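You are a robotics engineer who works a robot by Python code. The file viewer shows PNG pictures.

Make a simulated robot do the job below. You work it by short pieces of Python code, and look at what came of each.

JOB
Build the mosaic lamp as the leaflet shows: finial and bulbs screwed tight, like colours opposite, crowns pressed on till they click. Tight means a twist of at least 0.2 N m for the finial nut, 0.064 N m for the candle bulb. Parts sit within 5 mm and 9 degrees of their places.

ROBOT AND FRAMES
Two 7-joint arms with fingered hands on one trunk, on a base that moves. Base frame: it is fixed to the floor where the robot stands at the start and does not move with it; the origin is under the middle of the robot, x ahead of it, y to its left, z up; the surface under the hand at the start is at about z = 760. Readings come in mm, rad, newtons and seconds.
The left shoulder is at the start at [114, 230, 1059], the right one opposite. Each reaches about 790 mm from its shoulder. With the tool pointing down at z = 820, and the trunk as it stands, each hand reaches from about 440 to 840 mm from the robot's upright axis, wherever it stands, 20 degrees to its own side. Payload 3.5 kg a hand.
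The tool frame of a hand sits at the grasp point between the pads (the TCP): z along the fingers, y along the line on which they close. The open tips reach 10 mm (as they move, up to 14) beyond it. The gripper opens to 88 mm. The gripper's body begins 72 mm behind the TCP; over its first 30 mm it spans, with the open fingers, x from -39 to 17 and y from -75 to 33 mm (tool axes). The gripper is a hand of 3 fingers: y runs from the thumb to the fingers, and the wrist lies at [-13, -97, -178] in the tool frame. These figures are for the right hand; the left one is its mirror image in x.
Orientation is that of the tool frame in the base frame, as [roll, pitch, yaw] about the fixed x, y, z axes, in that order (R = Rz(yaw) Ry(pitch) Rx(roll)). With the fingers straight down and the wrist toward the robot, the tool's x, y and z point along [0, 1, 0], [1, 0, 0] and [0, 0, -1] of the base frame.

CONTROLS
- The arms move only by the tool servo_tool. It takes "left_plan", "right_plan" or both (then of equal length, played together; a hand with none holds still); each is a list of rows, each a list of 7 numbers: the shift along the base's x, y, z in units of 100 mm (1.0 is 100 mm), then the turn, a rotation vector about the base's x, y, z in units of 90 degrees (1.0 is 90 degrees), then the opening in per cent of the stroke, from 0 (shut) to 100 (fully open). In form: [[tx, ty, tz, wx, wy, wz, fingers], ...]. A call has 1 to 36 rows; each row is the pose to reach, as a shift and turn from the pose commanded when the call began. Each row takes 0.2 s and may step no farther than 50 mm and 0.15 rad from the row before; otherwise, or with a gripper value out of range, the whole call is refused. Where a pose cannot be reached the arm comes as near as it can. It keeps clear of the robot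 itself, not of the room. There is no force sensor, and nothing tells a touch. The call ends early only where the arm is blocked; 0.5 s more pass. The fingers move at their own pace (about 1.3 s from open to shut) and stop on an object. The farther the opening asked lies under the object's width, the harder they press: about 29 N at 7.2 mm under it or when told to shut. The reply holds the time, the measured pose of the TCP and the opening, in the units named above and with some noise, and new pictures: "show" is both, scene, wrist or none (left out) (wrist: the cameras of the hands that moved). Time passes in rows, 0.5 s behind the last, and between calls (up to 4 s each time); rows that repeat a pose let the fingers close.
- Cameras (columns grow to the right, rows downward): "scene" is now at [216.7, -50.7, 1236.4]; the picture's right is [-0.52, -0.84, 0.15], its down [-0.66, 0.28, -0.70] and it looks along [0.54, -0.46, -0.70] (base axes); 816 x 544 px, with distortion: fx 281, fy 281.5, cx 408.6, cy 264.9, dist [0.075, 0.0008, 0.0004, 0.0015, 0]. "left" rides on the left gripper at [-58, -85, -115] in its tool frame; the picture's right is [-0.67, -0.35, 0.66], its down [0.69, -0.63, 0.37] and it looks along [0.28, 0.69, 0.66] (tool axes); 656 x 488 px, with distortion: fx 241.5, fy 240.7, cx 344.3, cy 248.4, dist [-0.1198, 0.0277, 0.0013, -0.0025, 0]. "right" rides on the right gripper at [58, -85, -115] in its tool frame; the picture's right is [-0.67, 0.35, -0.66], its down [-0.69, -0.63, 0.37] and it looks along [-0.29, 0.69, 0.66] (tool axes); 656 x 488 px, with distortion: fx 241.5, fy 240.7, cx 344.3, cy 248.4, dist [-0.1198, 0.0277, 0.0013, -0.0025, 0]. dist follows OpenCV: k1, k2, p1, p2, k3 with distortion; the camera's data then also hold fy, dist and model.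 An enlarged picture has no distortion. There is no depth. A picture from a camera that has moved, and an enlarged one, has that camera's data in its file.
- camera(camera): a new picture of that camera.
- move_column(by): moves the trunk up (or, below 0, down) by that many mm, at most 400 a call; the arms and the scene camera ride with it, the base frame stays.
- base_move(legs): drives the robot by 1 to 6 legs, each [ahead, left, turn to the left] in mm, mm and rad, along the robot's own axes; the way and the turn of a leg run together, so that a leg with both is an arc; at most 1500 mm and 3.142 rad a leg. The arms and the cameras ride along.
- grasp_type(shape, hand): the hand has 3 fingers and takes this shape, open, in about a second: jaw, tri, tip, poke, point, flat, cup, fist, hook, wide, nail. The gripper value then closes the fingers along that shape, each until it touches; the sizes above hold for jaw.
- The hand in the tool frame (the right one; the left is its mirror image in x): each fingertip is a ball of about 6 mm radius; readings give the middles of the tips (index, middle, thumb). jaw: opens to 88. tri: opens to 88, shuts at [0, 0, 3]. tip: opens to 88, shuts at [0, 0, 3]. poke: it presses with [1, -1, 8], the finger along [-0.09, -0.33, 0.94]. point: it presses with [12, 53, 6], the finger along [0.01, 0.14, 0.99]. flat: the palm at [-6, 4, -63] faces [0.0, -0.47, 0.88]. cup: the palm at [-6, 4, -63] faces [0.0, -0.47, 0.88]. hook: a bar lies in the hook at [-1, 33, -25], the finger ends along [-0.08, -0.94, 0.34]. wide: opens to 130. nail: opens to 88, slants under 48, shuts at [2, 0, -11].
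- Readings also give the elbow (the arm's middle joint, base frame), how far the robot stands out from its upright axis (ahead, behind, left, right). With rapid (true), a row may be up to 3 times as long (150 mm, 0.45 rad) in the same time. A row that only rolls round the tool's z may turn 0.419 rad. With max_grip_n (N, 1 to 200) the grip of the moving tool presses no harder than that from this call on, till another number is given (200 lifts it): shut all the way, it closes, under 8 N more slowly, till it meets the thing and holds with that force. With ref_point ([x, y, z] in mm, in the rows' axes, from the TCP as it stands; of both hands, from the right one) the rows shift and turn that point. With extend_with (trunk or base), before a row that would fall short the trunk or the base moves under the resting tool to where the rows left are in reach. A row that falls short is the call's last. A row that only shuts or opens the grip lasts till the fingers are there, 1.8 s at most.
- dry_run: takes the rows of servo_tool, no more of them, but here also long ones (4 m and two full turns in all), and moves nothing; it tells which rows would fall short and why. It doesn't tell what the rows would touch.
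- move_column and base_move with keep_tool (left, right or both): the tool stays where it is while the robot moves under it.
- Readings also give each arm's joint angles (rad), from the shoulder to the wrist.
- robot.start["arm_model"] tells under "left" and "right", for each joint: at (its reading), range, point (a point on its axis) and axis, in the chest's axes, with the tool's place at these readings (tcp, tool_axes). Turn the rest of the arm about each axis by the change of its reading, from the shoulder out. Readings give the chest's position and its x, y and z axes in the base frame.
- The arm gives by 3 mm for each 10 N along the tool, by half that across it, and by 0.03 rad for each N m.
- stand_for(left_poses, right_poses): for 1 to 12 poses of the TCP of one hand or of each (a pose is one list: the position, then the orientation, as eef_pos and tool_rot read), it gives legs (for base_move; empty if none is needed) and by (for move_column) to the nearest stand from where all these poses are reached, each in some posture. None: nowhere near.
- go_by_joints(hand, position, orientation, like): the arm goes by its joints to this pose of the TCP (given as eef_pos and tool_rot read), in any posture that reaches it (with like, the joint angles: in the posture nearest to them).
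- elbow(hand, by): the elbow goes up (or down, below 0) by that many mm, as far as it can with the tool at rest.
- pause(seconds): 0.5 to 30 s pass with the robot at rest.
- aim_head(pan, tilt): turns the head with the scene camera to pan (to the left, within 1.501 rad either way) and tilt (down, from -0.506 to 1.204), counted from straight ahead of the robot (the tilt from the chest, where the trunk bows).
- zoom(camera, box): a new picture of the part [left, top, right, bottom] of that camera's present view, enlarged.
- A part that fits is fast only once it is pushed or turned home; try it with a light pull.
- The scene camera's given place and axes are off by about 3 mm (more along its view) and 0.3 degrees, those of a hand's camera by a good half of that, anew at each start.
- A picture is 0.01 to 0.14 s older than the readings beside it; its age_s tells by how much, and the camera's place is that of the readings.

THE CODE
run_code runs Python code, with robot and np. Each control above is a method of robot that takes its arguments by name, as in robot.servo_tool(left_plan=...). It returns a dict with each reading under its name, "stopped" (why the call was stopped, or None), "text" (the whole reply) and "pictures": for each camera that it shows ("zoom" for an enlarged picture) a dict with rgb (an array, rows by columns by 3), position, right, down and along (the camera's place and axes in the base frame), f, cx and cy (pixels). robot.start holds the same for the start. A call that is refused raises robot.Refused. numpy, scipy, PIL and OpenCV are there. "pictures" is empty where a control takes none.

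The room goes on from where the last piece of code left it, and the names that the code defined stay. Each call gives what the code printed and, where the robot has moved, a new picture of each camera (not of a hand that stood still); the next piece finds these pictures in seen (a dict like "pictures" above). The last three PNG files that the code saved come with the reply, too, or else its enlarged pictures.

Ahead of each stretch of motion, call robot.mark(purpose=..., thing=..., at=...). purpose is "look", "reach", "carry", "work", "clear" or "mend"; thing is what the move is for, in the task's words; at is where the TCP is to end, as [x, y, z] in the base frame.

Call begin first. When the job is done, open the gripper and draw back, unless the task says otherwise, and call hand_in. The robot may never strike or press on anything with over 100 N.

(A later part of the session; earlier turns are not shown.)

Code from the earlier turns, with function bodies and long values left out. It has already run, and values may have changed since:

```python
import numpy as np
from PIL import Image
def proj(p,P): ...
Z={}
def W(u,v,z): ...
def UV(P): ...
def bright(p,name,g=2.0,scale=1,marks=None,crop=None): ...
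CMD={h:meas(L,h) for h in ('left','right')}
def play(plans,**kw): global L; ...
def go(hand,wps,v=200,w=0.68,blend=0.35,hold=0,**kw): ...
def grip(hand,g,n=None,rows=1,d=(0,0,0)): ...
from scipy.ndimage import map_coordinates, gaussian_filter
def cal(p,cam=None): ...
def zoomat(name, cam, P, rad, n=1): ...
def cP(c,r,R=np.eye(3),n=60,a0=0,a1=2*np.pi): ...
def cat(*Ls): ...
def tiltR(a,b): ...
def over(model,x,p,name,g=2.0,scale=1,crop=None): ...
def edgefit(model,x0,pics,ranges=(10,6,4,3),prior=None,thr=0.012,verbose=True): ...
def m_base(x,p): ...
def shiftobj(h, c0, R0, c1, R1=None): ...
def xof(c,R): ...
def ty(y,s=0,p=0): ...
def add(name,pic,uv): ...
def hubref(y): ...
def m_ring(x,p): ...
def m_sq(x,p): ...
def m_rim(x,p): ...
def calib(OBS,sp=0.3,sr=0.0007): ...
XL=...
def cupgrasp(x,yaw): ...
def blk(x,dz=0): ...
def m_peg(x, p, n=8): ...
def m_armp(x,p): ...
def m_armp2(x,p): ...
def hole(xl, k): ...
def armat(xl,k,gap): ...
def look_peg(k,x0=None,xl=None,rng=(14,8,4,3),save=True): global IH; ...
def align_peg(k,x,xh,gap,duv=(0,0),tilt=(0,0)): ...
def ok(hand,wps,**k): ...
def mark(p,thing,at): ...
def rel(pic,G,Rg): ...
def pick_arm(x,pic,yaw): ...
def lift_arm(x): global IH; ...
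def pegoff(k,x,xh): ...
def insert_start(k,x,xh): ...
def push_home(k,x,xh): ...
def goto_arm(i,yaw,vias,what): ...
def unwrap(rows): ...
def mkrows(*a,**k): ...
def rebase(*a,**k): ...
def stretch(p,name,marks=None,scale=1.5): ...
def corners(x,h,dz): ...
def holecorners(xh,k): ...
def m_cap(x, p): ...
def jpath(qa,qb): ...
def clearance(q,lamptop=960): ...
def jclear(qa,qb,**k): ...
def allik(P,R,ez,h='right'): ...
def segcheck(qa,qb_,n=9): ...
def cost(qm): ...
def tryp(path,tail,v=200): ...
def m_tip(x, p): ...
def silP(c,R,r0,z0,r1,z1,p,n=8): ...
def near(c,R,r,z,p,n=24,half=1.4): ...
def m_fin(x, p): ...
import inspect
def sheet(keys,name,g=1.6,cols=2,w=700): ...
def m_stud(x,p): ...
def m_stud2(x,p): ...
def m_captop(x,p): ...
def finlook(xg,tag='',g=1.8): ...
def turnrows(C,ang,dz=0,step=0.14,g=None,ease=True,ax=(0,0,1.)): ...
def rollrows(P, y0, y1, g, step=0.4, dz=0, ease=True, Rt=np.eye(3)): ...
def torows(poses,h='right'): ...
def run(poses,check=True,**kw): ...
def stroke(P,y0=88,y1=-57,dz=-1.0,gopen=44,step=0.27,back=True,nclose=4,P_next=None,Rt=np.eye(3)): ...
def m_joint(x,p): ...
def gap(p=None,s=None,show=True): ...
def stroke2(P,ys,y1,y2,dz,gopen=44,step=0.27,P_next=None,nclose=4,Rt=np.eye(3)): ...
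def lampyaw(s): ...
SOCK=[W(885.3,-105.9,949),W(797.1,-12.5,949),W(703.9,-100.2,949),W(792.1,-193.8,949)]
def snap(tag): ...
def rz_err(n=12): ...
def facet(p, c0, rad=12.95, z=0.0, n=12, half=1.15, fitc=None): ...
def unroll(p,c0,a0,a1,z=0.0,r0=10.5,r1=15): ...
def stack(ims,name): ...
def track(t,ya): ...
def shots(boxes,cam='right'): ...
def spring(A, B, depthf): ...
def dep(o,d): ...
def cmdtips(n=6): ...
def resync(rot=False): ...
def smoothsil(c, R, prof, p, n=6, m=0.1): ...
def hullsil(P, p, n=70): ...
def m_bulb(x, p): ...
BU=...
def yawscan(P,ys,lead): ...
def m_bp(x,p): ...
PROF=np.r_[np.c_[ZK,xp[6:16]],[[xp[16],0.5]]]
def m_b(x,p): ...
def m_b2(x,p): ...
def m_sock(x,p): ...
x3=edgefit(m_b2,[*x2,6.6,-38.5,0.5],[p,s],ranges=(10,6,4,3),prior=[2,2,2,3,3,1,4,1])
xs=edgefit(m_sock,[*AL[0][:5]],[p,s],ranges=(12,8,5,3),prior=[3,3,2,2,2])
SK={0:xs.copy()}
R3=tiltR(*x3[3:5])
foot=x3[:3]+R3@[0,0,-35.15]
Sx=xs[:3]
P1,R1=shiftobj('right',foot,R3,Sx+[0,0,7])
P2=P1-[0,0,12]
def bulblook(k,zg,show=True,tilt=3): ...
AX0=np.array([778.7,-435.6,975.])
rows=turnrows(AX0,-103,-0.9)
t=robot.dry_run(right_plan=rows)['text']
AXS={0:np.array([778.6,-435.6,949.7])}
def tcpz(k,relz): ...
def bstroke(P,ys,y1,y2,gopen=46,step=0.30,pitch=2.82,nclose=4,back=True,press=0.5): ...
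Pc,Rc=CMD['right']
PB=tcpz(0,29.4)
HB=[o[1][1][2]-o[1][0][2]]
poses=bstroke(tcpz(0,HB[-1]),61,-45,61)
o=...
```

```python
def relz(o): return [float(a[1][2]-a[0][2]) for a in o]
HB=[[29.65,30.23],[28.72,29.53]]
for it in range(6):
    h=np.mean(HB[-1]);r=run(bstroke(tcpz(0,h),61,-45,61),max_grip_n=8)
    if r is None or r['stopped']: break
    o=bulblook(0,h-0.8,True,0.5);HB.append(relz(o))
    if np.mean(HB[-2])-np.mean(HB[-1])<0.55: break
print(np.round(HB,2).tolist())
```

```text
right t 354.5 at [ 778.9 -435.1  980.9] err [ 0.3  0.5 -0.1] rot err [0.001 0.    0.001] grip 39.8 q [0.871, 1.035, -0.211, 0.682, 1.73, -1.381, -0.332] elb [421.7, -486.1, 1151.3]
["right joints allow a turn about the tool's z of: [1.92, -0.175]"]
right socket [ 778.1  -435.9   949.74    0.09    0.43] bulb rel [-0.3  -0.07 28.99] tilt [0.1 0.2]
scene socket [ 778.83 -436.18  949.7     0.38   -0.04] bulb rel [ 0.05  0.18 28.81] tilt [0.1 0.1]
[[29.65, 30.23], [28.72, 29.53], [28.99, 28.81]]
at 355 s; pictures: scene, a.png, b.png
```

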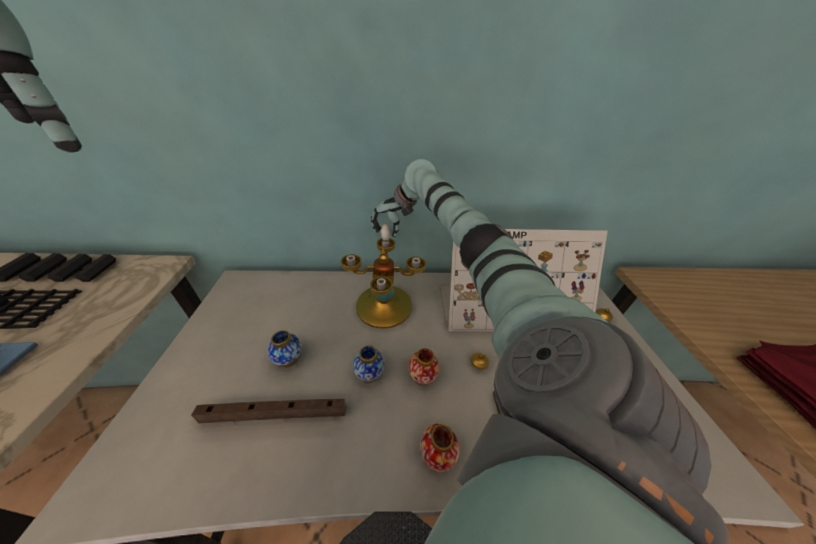

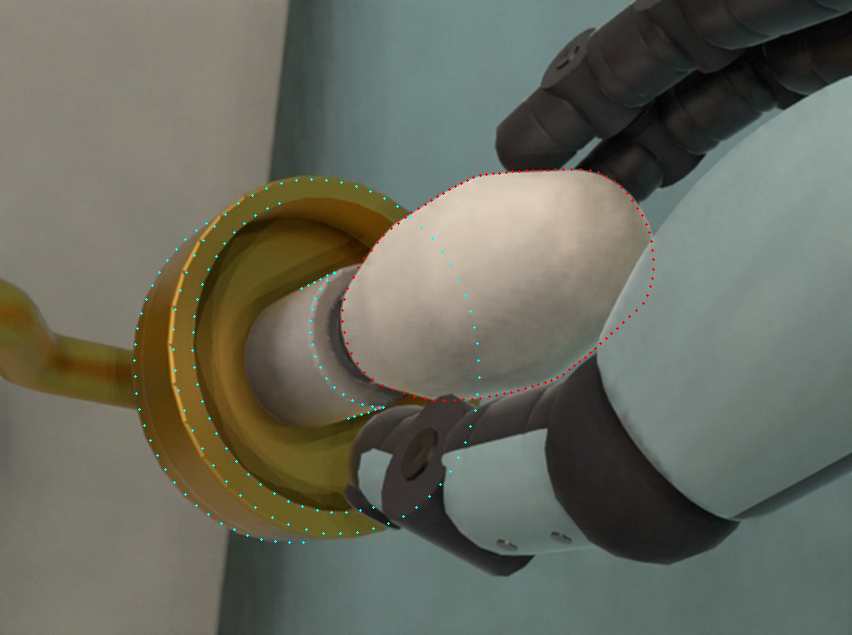

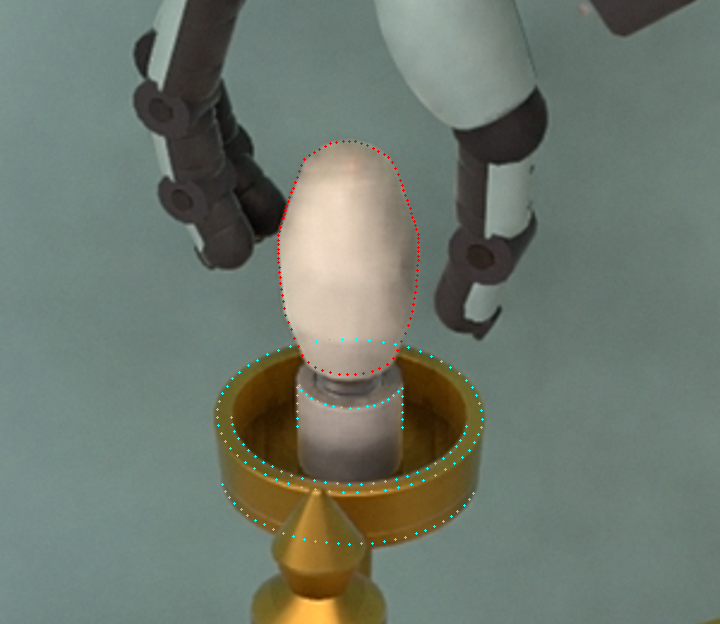

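```python
def m_cup(x,q):
    c=np.array(x[:3]);R=tiltR(x[3],x[4]);return cat(cP(c+R@[0,0,-9.28],27.8,R,60),near(c,R,24.85,-9.28,q,30,1.5),near(c,R,27.8,-22.5,q,30,1.3),silP(c,R,11,-14,11,-1,q,6),near(c,R,11,0,q,16,1.3))
def height(k,zg,show=True):
    S_=SK[k][:3];p=zoomat('rb','right',S_+[0,0,15],45);s=zoomat('sb','scene',S_+[0,0,18],45);out=[];fits=[]
    for q in (p,s):
        xs=edgefit(m_cup,SK[k],[q],ranges=(14,8,5,3),prior=[3,3,0,0,0],verbose=False)
        ax=tiltR(*xs[3:5])[:,2]
        f=lambda x,q_:m_b([*(xs[:3]+ax*x[0]),xs[3],xs[4]],q_)
        z=edgefit(f,[zg],[q],ranges=(12,8,5,3),prior=[4],verbose=False);out.append(float(z[0]));fits.append((xs,f(z,q)[0]))
    print('height',np.round(out,2),'socket',fits[0][0][:2].round(1),fits[1][0][:2].round(1))
    if show:
        bright(p,'a.png',1.5,1.3,marks=[(m_cup(fits[0][0],p)[0],'cyan'),(fits[0][1],'red')]);bright(s,'b.png',1.6,2.4,marks=[(m_cup(fits[1][0],s)[0],'cyan'),(fits[1][1],'red')],crop=(260,140,560,400))
    return out
HB=[height(0,28.8,False)]
for it in range(5):
    h=np.mean(HB[-1]);r=run(bstroke(tcpz(0,h),61,-45,61),max_grip_n=8)
    if r is None or r['stopped']: break
    HB.append(height(0,h-0.7))
    if np.mean(HB[-2])-np.mean(HB[-1])<0.45: break
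print(np.round(HB,2).tolist())
```

```text
height [28.75 28.97] socket [ 778.  -435.9] [ 778.8 -436.1]
right t 360.8 at [ 778.9 -434.3  980.2] err [ 0.3  1.3 -0.5] rot err [0.003 0.001 0.001] grip 40.3 q [0.866, 1.045, -0.237, 0.691, 1.756, -1.365, -0.333] elb [419.5, -487.9, 1151.4]
["right joints allow a turn about the tool's z of: [1.92, -0.175]"]
height [28.51 27.62] socket [ 777.9 -435.3] [ 778.8 -435.9]
right t 367.2 at [ 777.6 -436.1  978.6] err [-1.  -0.5 -1.3] rot err [0.001 0.    0.004] grip 40.1 q [0.871, 1.054, -0.269, 0.688, 1.775, -1.356, -0.34] elb [419.8, -489.2, 1151.3]
["right joints allow a turn about the tool's z of: [1.92, -0.175]"]
height [27.06 27.  ] socket [ 776.9 -436.1] [ 778.7 -436.4]
right t 373.5 at [ 779.6 -436.2  978.2] err [ 1.  -0.6 -0.7] rot err [ 0.004 -0.004  0.003] grip 39.1 q [0.874, 1.059, -0.295, 0.682, 1.796, -1.337, -0.351] elb [419.5, -492.3, 1155.2]
["right joints allow a turn about the tool's z of: [1.92, -0.175]"]
height [26.57 26.54] socket [ 777.6 -435.1] [ 778.8 -436. ]
right t 379.8 at [ 778.8 -434.4  977.4] err [ 0.2  1.2 -1. ] rot err [0.003 0.001 0.001] grip 40.3 q [0.885, 1.061, -0.318, 0.67, 1.81, -1.333, -0.353] elb [420.8, -487.4, 1156.9]
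["right joints allow a turn about the tool's z of: [1.92, -0.175]"]
height [25.11 25.71] socket [ 777.4 -435.6] [ 779.  -435.9]
right t 386.1 at [ 778.6 -434.9  976.5] err [ 0.   0.7 -0.8] rot err [0.    0.001 0.003] grip 39.4 q [0.888, 1.066, -0.344, 0.665, 1.827, -1.321, -0.363] elb [419.9, -489.2, 1157.7]
["right joints allow a turn about the tool's z of: [1.92, -0.175]"]
height [24.54 24.83] socket [ 778.8 -435.1] [ 779.  -435.7]
[[28.75, 28.97], [28.51, 27.62], [27.06, 27.0], [26.57, 26.54], [25.11, 25.71], [24.54, 24.83]]
at 386 s; pictures: scene, right, a.png, b.png
```

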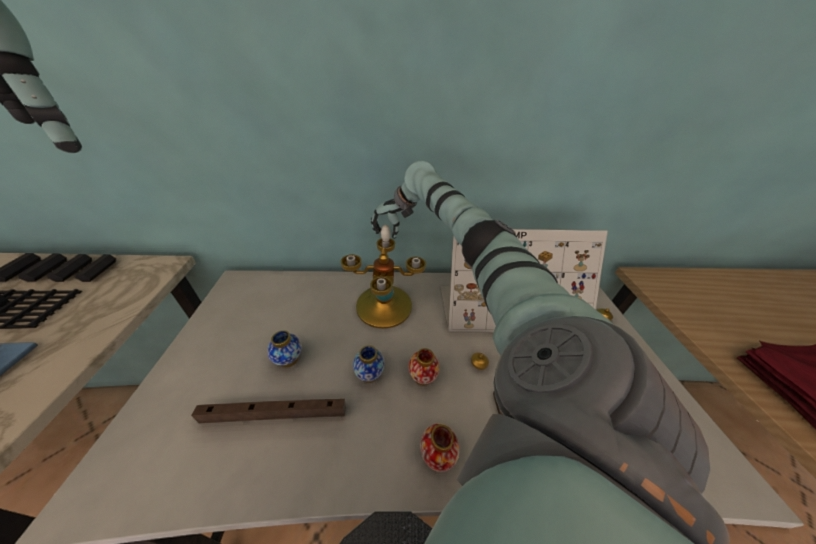

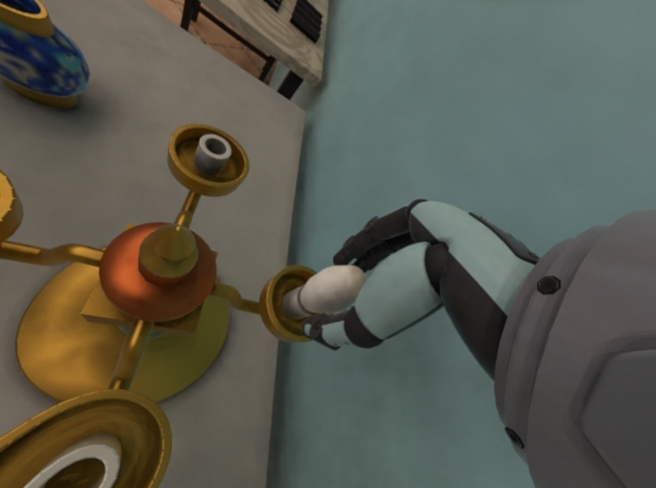

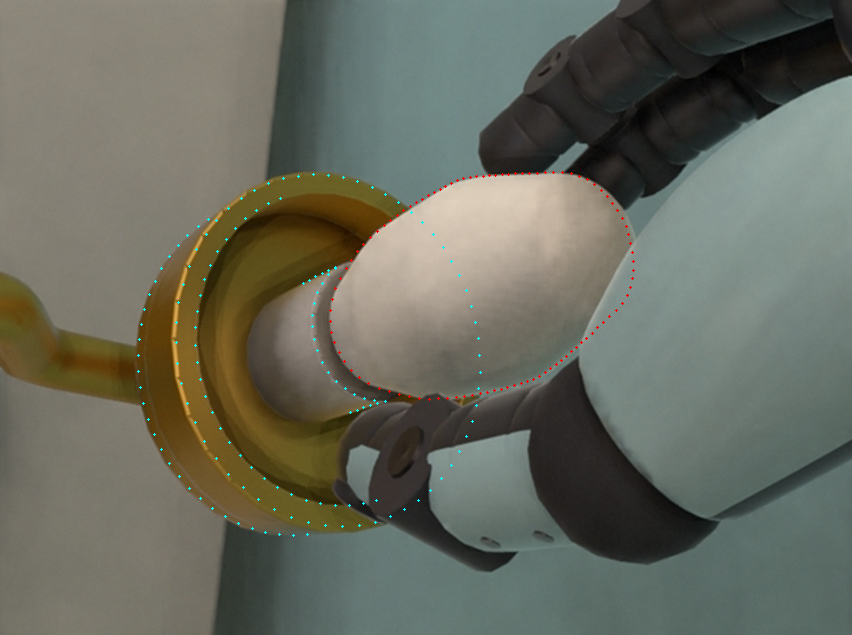

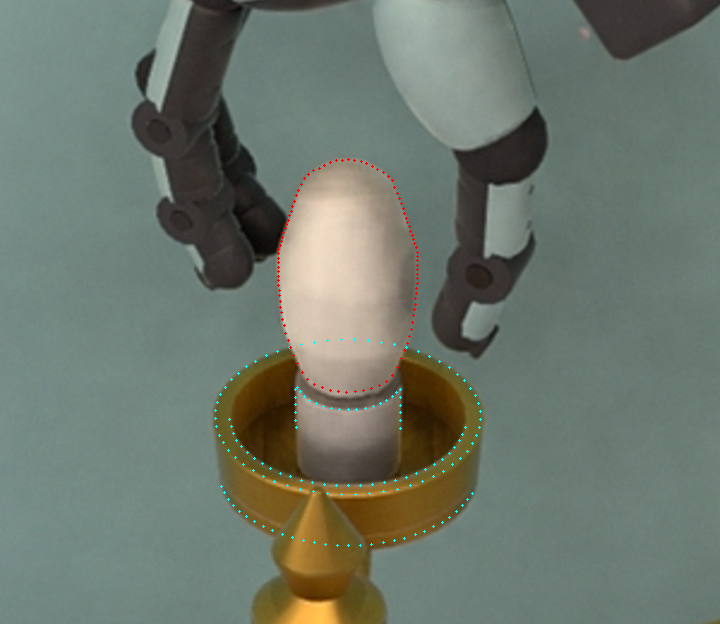

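```python
for it in range(4):
    h=np.mean(HB[-1]);r=run(bstroke(tcpz(0,h),61,-45,61),max_grip_n=8)
    if r is None or r['stopped']: break
    HB.append(height(0,h-0.6))
    if np.mean(HB[-2])-np.mean(HB[-1])<0.5: break
print(np.round(HB,2).tolist())
```

```text
right t 392.4 at [ 778.5 -434.9  976.9] err [-0.1  0.7  0.3] rot err [ 0.003 -0.002  0.009] grip 39.4 q [0.885, 1.079, -0.368, 0.677, 1.854, -1.307, -0.365] elb [421.6, -493.1, 1157.1]
["right joints allow a turn about the tool's z of: [1.92, -0.175]"]
height [24.15 23.81] socket [ 778.8 -436.2] [ 779.1 -435.7]
right t 398.8 at [ 778.6 -435.7  976.2] err [ 0.  -0.1  0.4] rot err [ 0.004 -0.002  0.004] grip 39.3 q [0.888, 1.08, -0.391, 0.67, 1.866, -1.295, -0.372] elb [419.2, -495.7, 1160.1]
["right joints allow a turn about the tool's z of: [1.92, -0.175]"]
height [22.84 23.36] socket [ 777.9 -435.5] [ 779.1 -435.9]
right t 405.1 at [ 778.5 -434.4  974.8] err [-0.1  1.2 -0.2] rot err [-0.001 -0.004  0.008] grip 40.5 q [0.887, 1.093, -0.422, 0.684, 1.887, -1.279, -0.372] elb [422.7, -492.0, 1158.8]
["right joints allow a turn about the tool's z of: [1.92, -0.175]"]
height [23.05 22.8 ] socket [ 780.  -435.2] [ 778.8 -435.7]
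[[28.75, 28.97], [28.51, 27.62], [27.06, 27.0], [26.57, 26.54], [25.11, 25.71], [24.54, 24.83], [24.15, 23.81], [22.84, 23.36], [23.05, 22.8]]
at 405 s; pictures: scene, a.png, b.png
```

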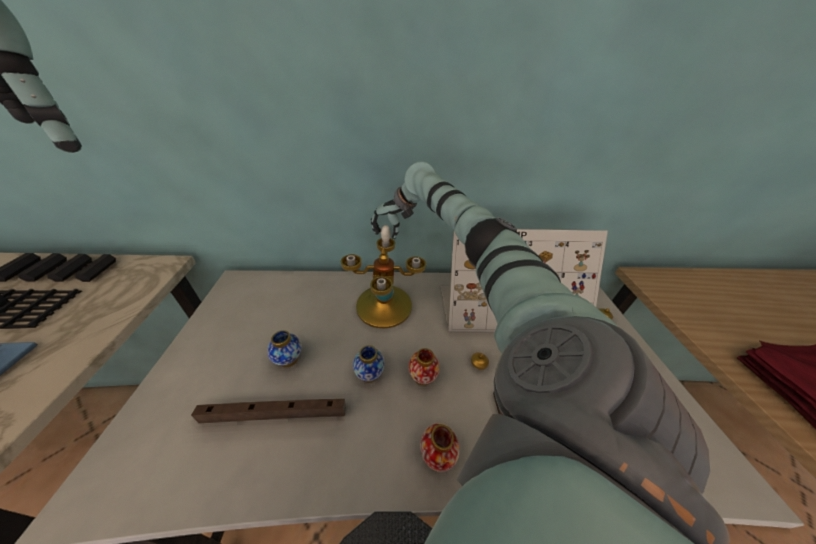

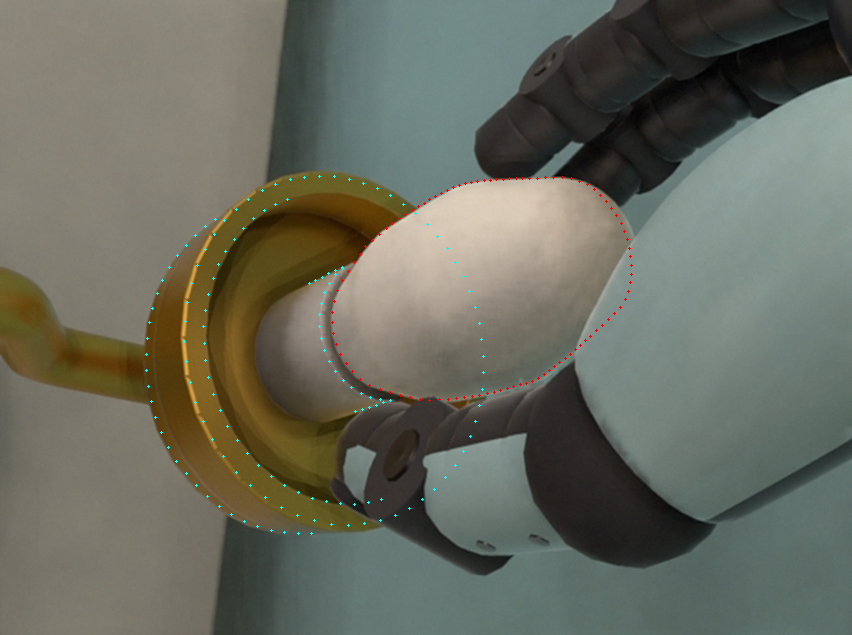

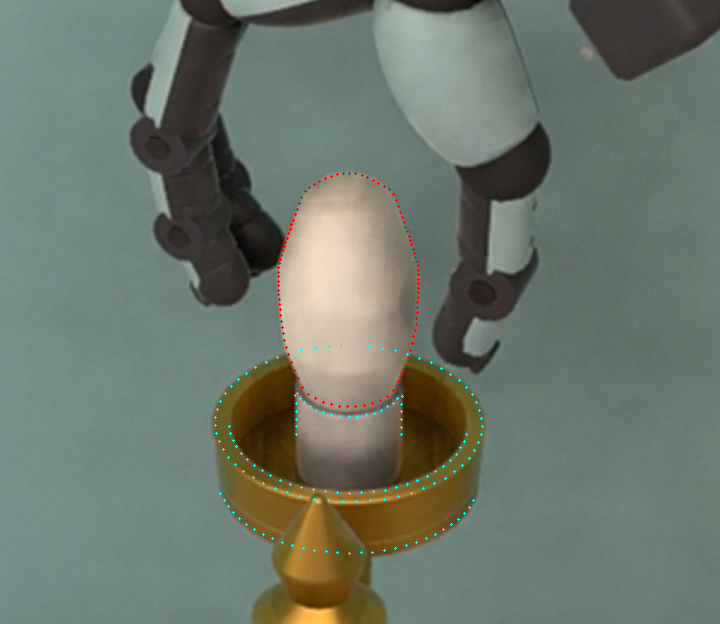

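```python
def bulbtex(k,h,n=3,cam='right'):
    S_=SK[k][:3];ps=[zoomat('tb',cam,S_+[0,0,h],26) for i in range(n)];p=dict(ps[0]);p['rgb']=np.mean([q['rgb'].astype(float) for q in ps],0);p.pop('_g',None)
    x=edgefit(m_b,[*(S_+[0,0,h]),0,0],[p],ranges=(24,14,8,5),prior=[3,3,0.2,0,0],verbose=False);c=np.array(x[:3])
    return p,c
def texmap(p,c,a0,a1):
    th=np.radians(np.arange(a0,a1,0.25));zz=np.linspace(24,-16,200);rr=np.interp(zz,PROF[:,0],PROF[:,1])
    P=c+np.stack([rr[:,None]*np.cos(th),rr[:,None]*np.sin(th),zz[:,None]+0*th],2).reshape(-1,3);uv=proj(p,P)
    g=map_coordinates(np.log(p['rgb'].mean(2)+5),[uv[:,1],uv[:,0]],order=1).reshape(200,-1)
    return gaussian_filter(g,1.2)-gaussian_filter(g,9)
def azof(p,c): o=np.array(p['position'])-c;return np.degrees(np.arctan2(o[1],o[0]))%360
def teximg(m): return Image.fromarray(np.clip(128+m*6000,0,255).astype(np.uint8)).convert('RGB').resize((m.shape[1]*2,400))
p,c=bulbtex(0,22.9);az=azof(p,c);print(az,c);TX0=(p,c)
stack([teximg(texmap(p,c,az-75,az+45))],'a.png');bright(p,'b.png',1.5,1.3)
```

```text
185.83525843051723 [ 779.91982096 -435.30621547  972.79896281]
at 405 s; pictures: a.png, b.png
```

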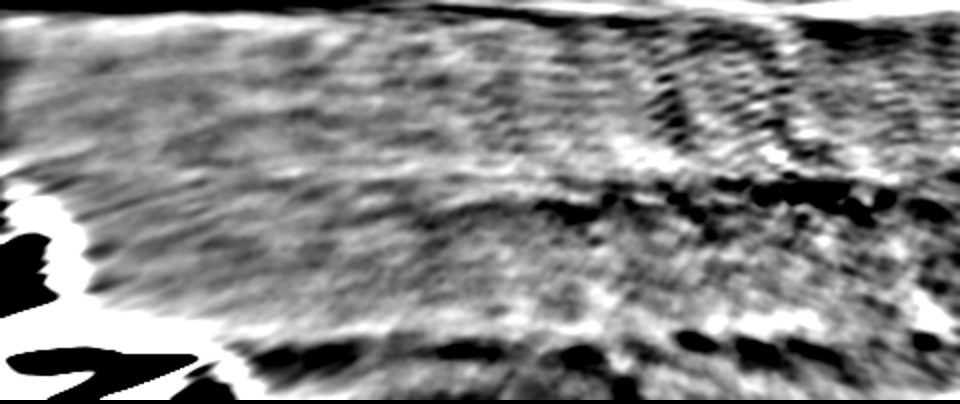

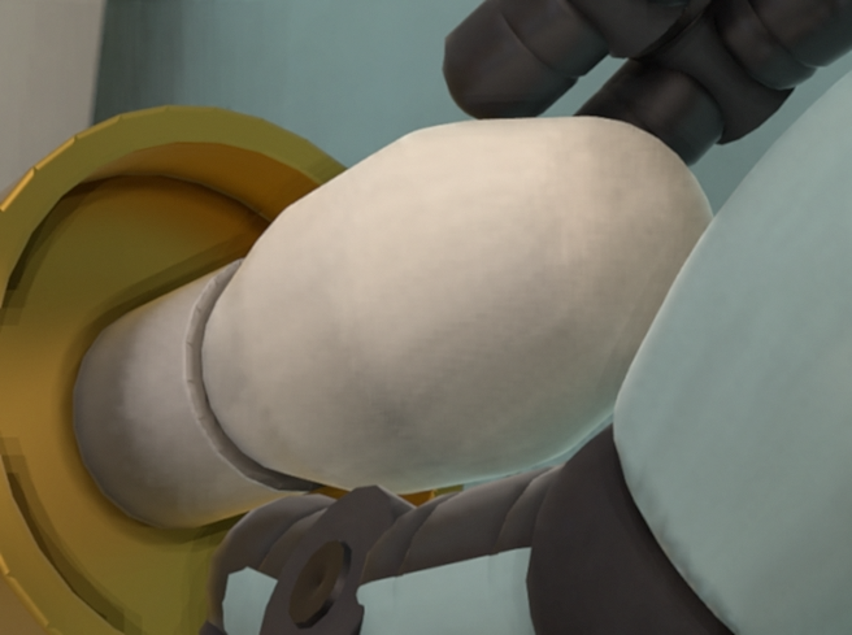

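```python
def lagscan(A,B,lo=-130,hi=20,w0=-55,w1=25):
    # turn of the bulb from picture A to picture B (degrees, + anticlockwise), by its texture
    azA=azof(*A);azB=azof(*B);a0=round(azA+w0);b0=round(azB+w0)
    ma=np.clip(texmap(*A,a0,a0+w1-w0)[25:165],-.012,.012);mb=np.clip(texmap(*B,b0,b0+w1-w0)[25:165],-.012,.012)
    ma-=ma.mean(1,keepdims=True);mb-=mb.mean(1,keepdims=True);n=ma.shape[1];res=[]
    for s_ in range(-n+100,n-100):
        best=-1
        for dz in (-4,-2,0,2,4):
            a=ma[6:-6,max(0,-s_):n-max(0,s_)];b=mb[6+dz:mb.shape[0]-6+dz,max(0,s_):n-max(0,-s_)]
            best=max(best,(a*b).sum()/np.sqrt((a*a).sum()*(b*b).sum())*np.sqrt(a.shape[1]/n))
        res.append(((b0-a0+s_*0.25+180)%360-180,best))
    res=np.array(res);i=res[:,1].argmax();far=np.abs(res[:,0]-res[i,0])>6
    print('turn',res[i].round(2),'next best',res[far][res[far,1].argmax()].round(2));return res[i,0]
PB=tcpz(0,22.9)
r=run(bstroke(PB,61,-45,61,step=0.2,back=False,pitch=2.0),max_grip_n=12);print(r['right_fingertips']);print(rz_err(1)[0])
TX1=bulbtex(0,22.5);lagscan(TX0,TX1);h=height(0,22.5,False)
pr=cal(robot.camera(camera='right')['pictures']['right'],'right');bright(pr,'b.png',1.6,1.5)
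stack([teximg(texmap(*T_,azof(*T_)-75,azof(*T_)+45)) for T_ in (TX0,TX1)],'a.png')
```

```text
right t 409.2 at [ 776.6 -440.6  974.3] err [-2.  -5.  -0.2] rot err [-0.006  0.001 -0.002] grip 11.6 q [1.11, 0.922, -0.761, 0.705, 1.178, -1.861, 2.136] elb [448.7, -422.2, 1171.3]
["right joints allow a turn about the tool's z of: [0.175, -1.92]"]
[[4.8, 10.9, 3.0], [-7.9, 7.4, 0.4], [-10.1, -9.5, 0.3]]
[-1.2655 -4.2016  0.2252 -0.0052  0.0034 -0.002 ]
turn [-50.25   0.11] next best [-123.25    0.07]
height [22.9  20.98] socket [ 781.2 -433.5] [ 782.1 -433.1]
at 409 s; pictures: scene, right, b.png, a.png
```

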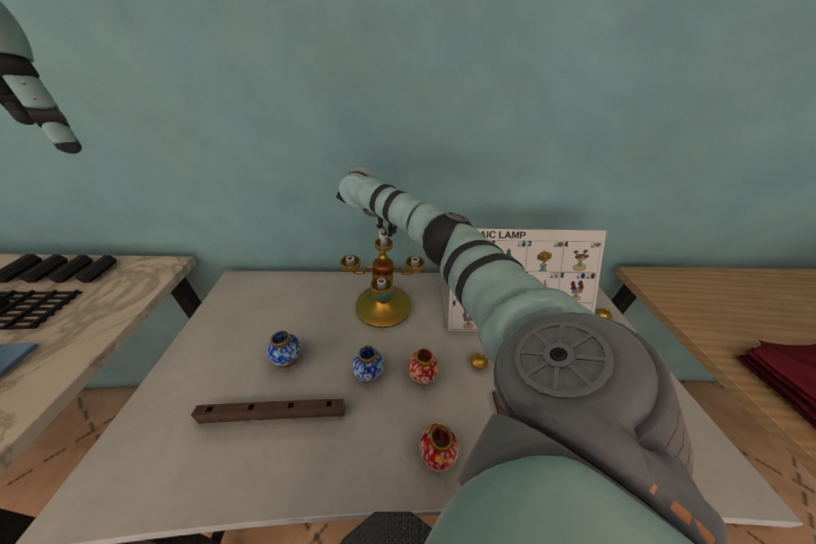

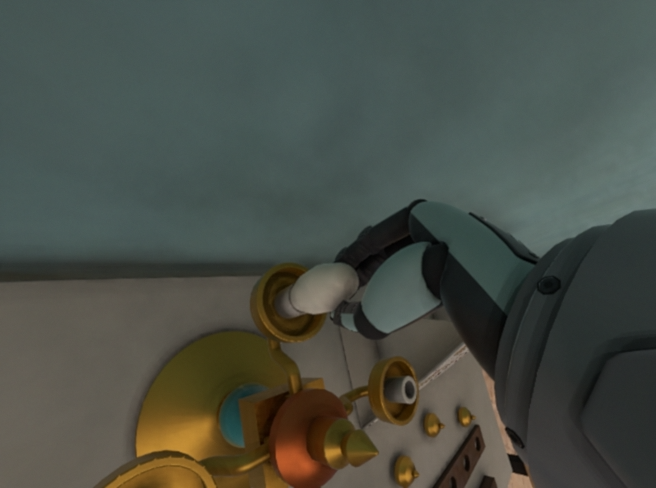

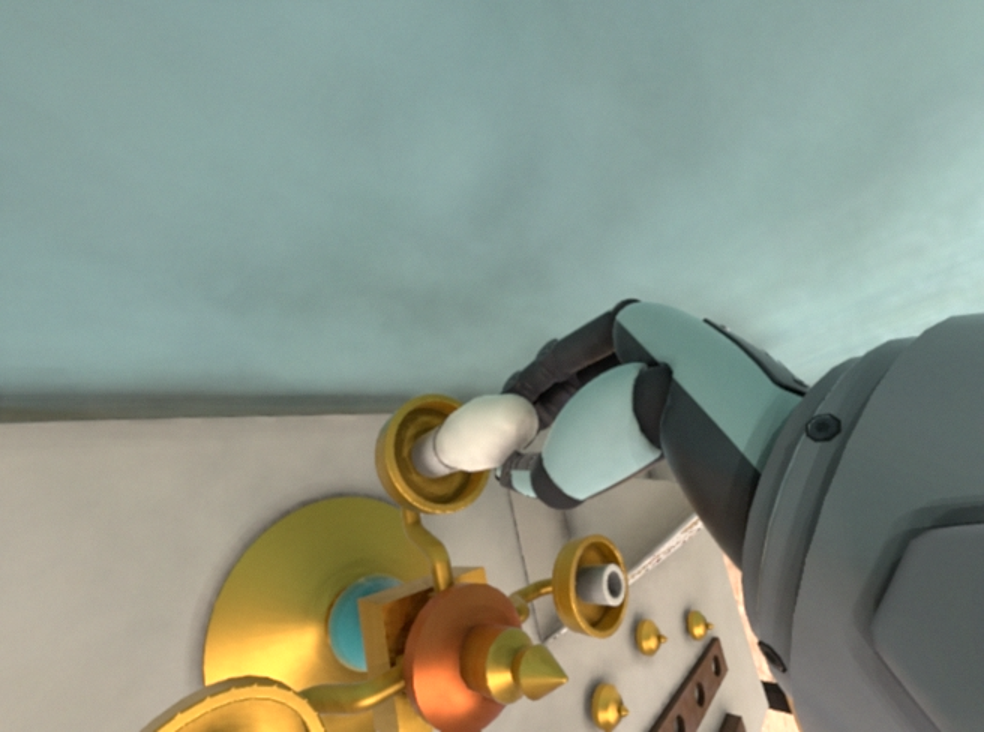

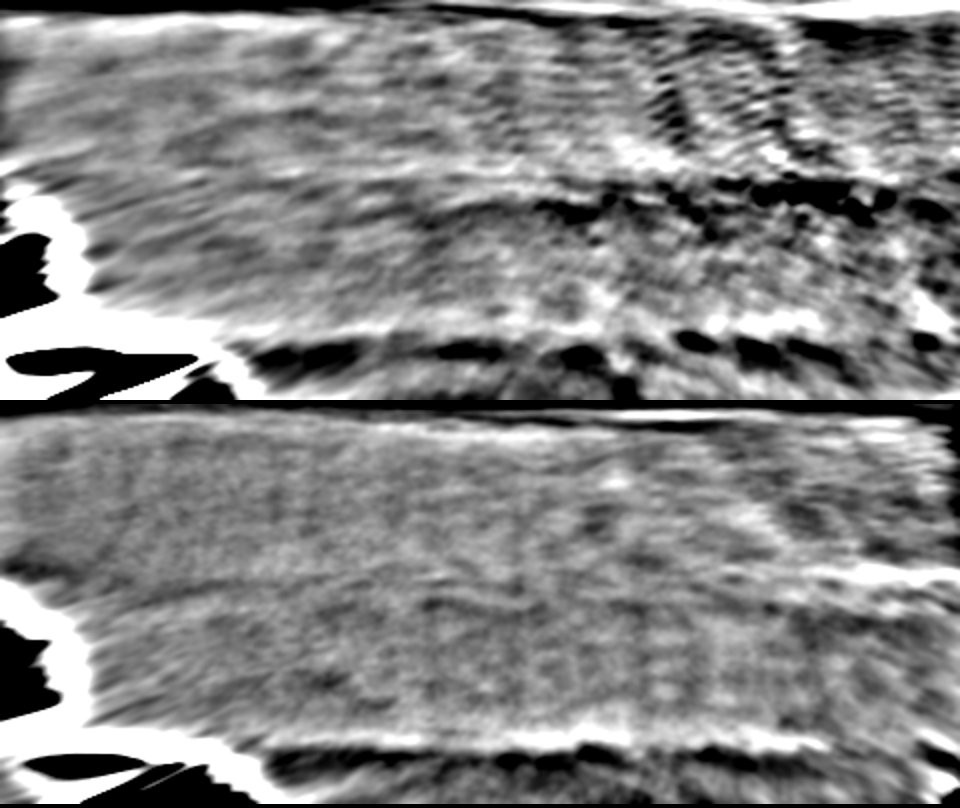

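```python
BX0=[[400,400,490,465],[340,330,420,400],[0,250,120,340],[380,440,470,487]]
A0=shots(BX0)
r=grip('right',55,rows=2);print(r['right_fingertips']);resync()
A1=shots(BX0);x_=spring(A0,A1,dep)
h=height(0,22.5);s=zoomat('s_lamp8','scene',[696.5,-397.1,930],110);lampyaw(s)
```

```text
right t 410.7 at [ 778.1 -434.4  975.7] err [-0.5  1.2  1.2] rot err [-0.003  0.006 -0.   ] grip 49.3 q [1.119, 0.916, -0.761, 0.696, 1.182, -1.861, 2.129] elb [449.6, -422.3, 1168.0]
["right joints allow a turn about the tool's z of: [0.175, -1.92]"]
[[5.3, 31.4, 3.8], [-9.2, 29.6, 3.4], [-0.7, -31.6, 2.3]]
resync by [ 0.14 -0.21 -0.23] res 0.75
shift mm [ 0.08  0.54 -0.18] turn mrad [ 4.8  3.8 -0.8] inl 12 / 101 sd [1.28 1.11 1.88 1.78 2.79 1.83]
height [20.6  22.62] socket [ 779.4 -434.1] [ 782.1 -432.6]
fit [ 700.78 -399.08    1.03] sd [0.17 0.14 0.1 ] inl 126 / 229 med 0.88
at 411 s; pictures: scene, right, a.png, b.png
```

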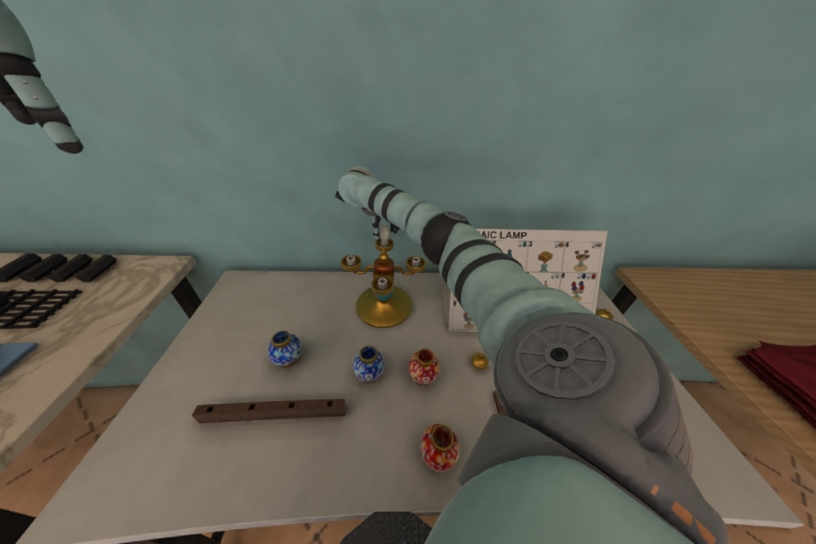

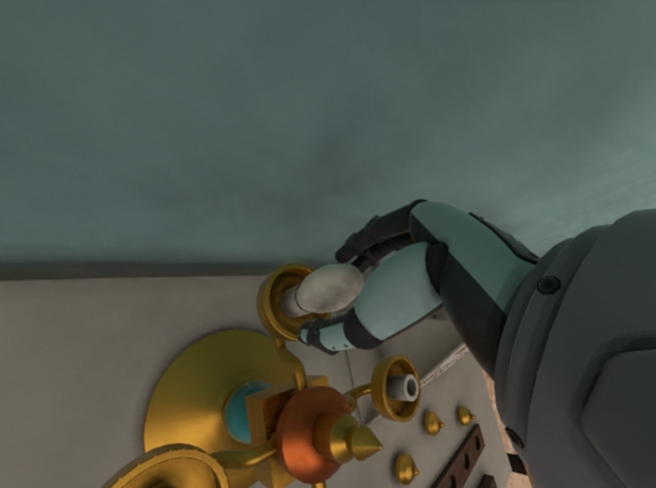

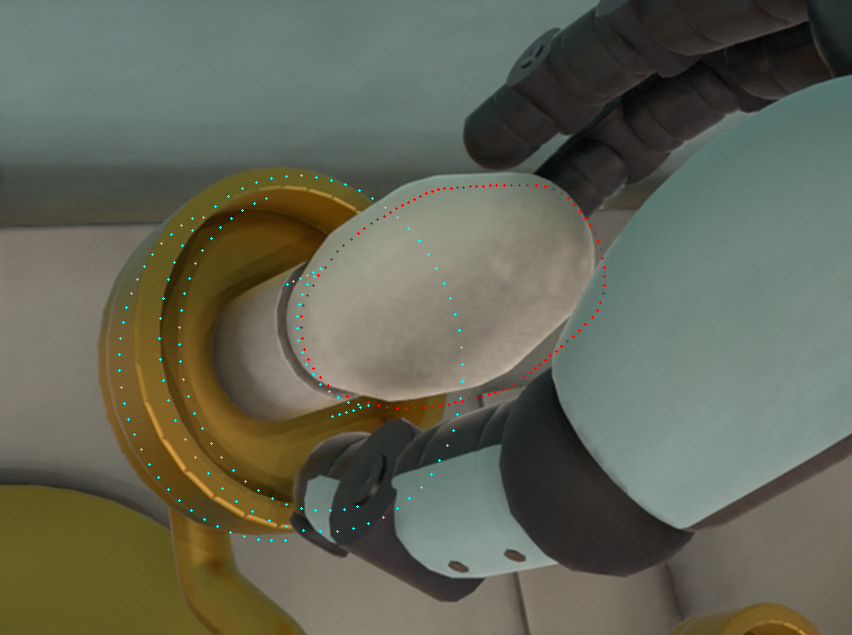

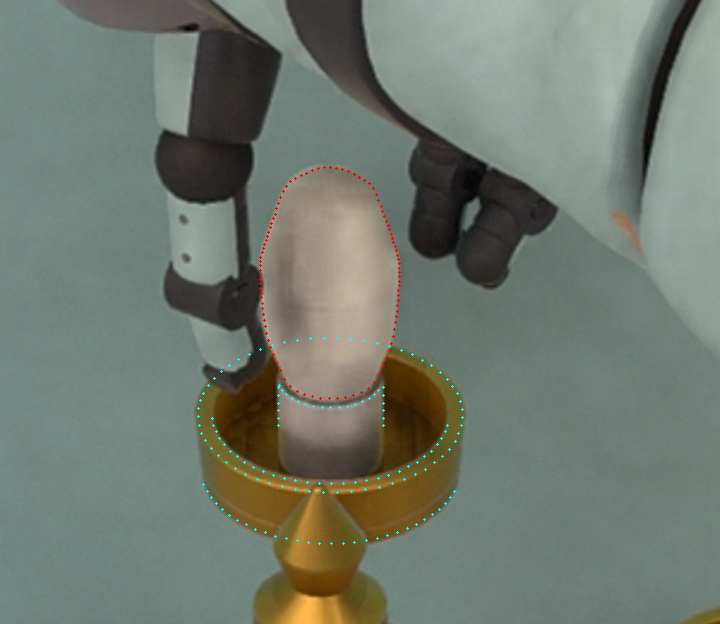

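```python
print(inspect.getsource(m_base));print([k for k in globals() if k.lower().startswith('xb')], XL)
for key in ('s_lamp6','s_lamp7','s_lamp8'):
    s=Z[key];print(key)
    edgefit(lambda x,p:near(np.array([x[0],x[1],759.]),np.eye(3),x[2],0,p,60,1.4),[696.5,-397.1,87],[s],ranges=(12,8,5,3),prior=[5,5,0.1])
sheet(['s_lamp7','s_lamp8'],'a.png',1.7,1,1000)
pr=cal(robot.camera(camera='right')['pictures']['right'],'right')
SOCKN=[]
for k_ in (1,2,3):
    x=edgefit(m_sock,[*SOCK[k_][:2],949.7,0,0],[Z['s_lamp8']],ranges=(14,10,6,4,3),prior=[5,5,0,0,0]);x7=edgefit(m_sock,[*SOCK[k_][:2],949.7,0,0],[Z['s_lamp7']],ranges=(14,10,6,4,3),prior=[5,5,0,0,0]);print(k_,(x-x7)[:2].round(2));SOCKN.append(x)
```

```text
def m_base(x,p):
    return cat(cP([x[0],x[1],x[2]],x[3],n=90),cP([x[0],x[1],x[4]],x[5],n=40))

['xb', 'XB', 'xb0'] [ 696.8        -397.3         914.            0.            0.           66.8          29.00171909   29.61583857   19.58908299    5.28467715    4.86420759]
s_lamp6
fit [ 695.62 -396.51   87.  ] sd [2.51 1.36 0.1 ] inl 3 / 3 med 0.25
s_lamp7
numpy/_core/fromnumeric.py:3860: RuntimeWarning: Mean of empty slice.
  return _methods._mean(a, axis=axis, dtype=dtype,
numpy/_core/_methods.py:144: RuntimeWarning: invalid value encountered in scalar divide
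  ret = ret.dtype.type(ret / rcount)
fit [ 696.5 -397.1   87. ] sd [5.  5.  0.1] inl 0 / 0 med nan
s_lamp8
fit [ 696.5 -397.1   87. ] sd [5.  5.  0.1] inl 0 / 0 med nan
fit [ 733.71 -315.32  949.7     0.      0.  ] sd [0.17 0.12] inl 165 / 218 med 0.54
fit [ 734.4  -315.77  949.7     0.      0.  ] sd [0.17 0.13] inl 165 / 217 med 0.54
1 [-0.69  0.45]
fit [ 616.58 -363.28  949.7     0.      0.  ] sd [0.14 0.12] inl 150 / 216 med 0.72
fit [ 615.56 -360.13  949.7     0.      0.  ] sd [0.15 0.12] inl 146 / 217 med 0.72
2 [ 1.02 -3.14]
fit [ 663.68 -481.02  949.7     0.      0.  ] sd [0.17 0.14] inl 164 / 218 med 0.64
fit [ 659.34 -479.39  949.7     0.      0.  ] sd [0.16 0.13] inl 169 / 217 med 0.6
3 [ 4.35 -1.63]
at 411 s; pictures: a.png
```

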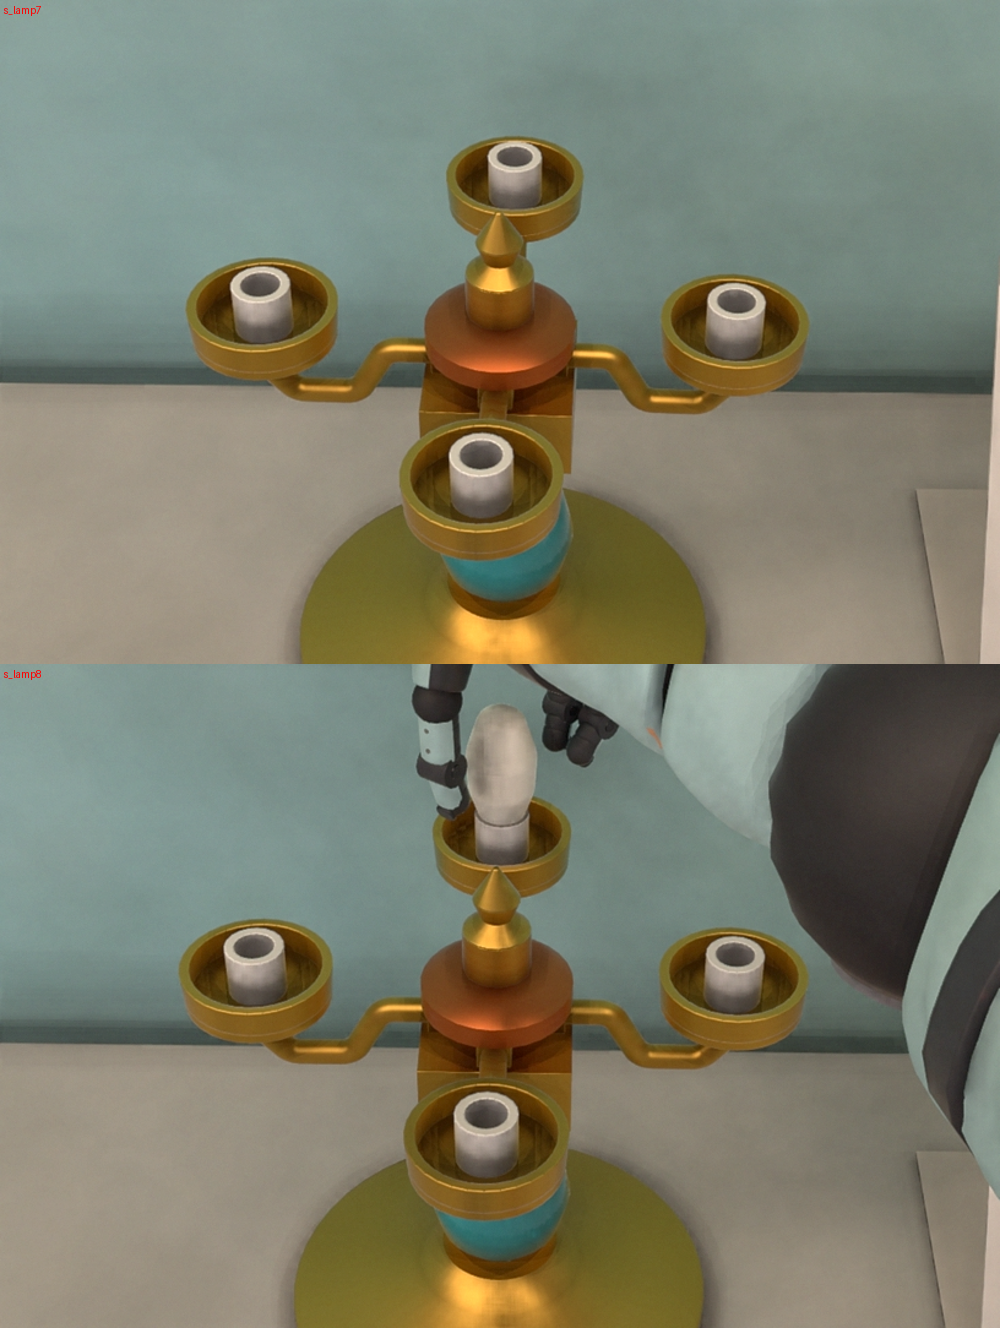

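```python
SOCK=[np.array([782.1,-432.8,949.7])]+[np.array([*x[:2],949.7]) for x in SOCKN]
def tobulb(i,S_,ycur,via=None):
    b=BU[i];Rg=ty(60);Gb=b+1.5*Rg[:,0]+[0,0,1.5];P0=CMD['right'][0]
    return [(np.array([S_[0],S_[1],1026.]),None,52,110)]+(via or [])+[(W(690,-235,1040),ty(ycur+(60-ycur)*0.4),52),(W(490,UV(b)[1]+20,935),ty(ycur+(60-ycur)*0.85),52),(Gb+[0,0,66],Rg,52),(Gb+[0,0,48],Rg,52,100)],Gb,Rg
path,Gb,Rg=tobulb(1,SOCK[0],-45)
t=tryp(path,[(Gb,Rg),(Gb+[0,0,80],Rg),(W(520,-380,960),Rg),(W(700,-150,1070),ty(80)),(SOCK[1]+[0,0,70],ty(90)),(SOCK[1]+[0,0,26],ty(90)),(SOCK[1]+[0,0,26],ty(20)),(SOCK[1]+[0,0,26],ty(-58))]);print(t)
def hoverfit(i):
    b=BU[i];p=zoomat('r_b','right',b,45);x=edgefit(m_b,[*b[:2],806.5,0,0],[p],ranges=(20,12,6,4),prior=[4,4,0.3,0,0]);over(m_b,x,p,'a.png',1.3,1.2);return p,x
if 'every row' in t[2]:
    mark('reach','bulb',Gb)
    r=go('right',path,v=220);pb,xb=hoverfit(1)
```

```text
(23, 31, 'every row is in reach')
right t 416.2 at [ 171.  -601.2  855.7] err [-0.3 -1.6  0.2] rot err [ 0.005  0.    -0.005] grip 45.9 q [-0.913, -0.017, 1.112, 2.039, 2.087, -1.827, -0.838] elb [-93.7, -458.0, 1040.9]
["right joints allow a turn about the tool's z of: [0.175, -3.142]"]
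fit [ 171.8  -599.16  806.66    0.      0.  ] sd [0.18 0.05 0.24] inl 96 / 100 med 0.27
at 416 s; pictures: scene, right, a.png
```

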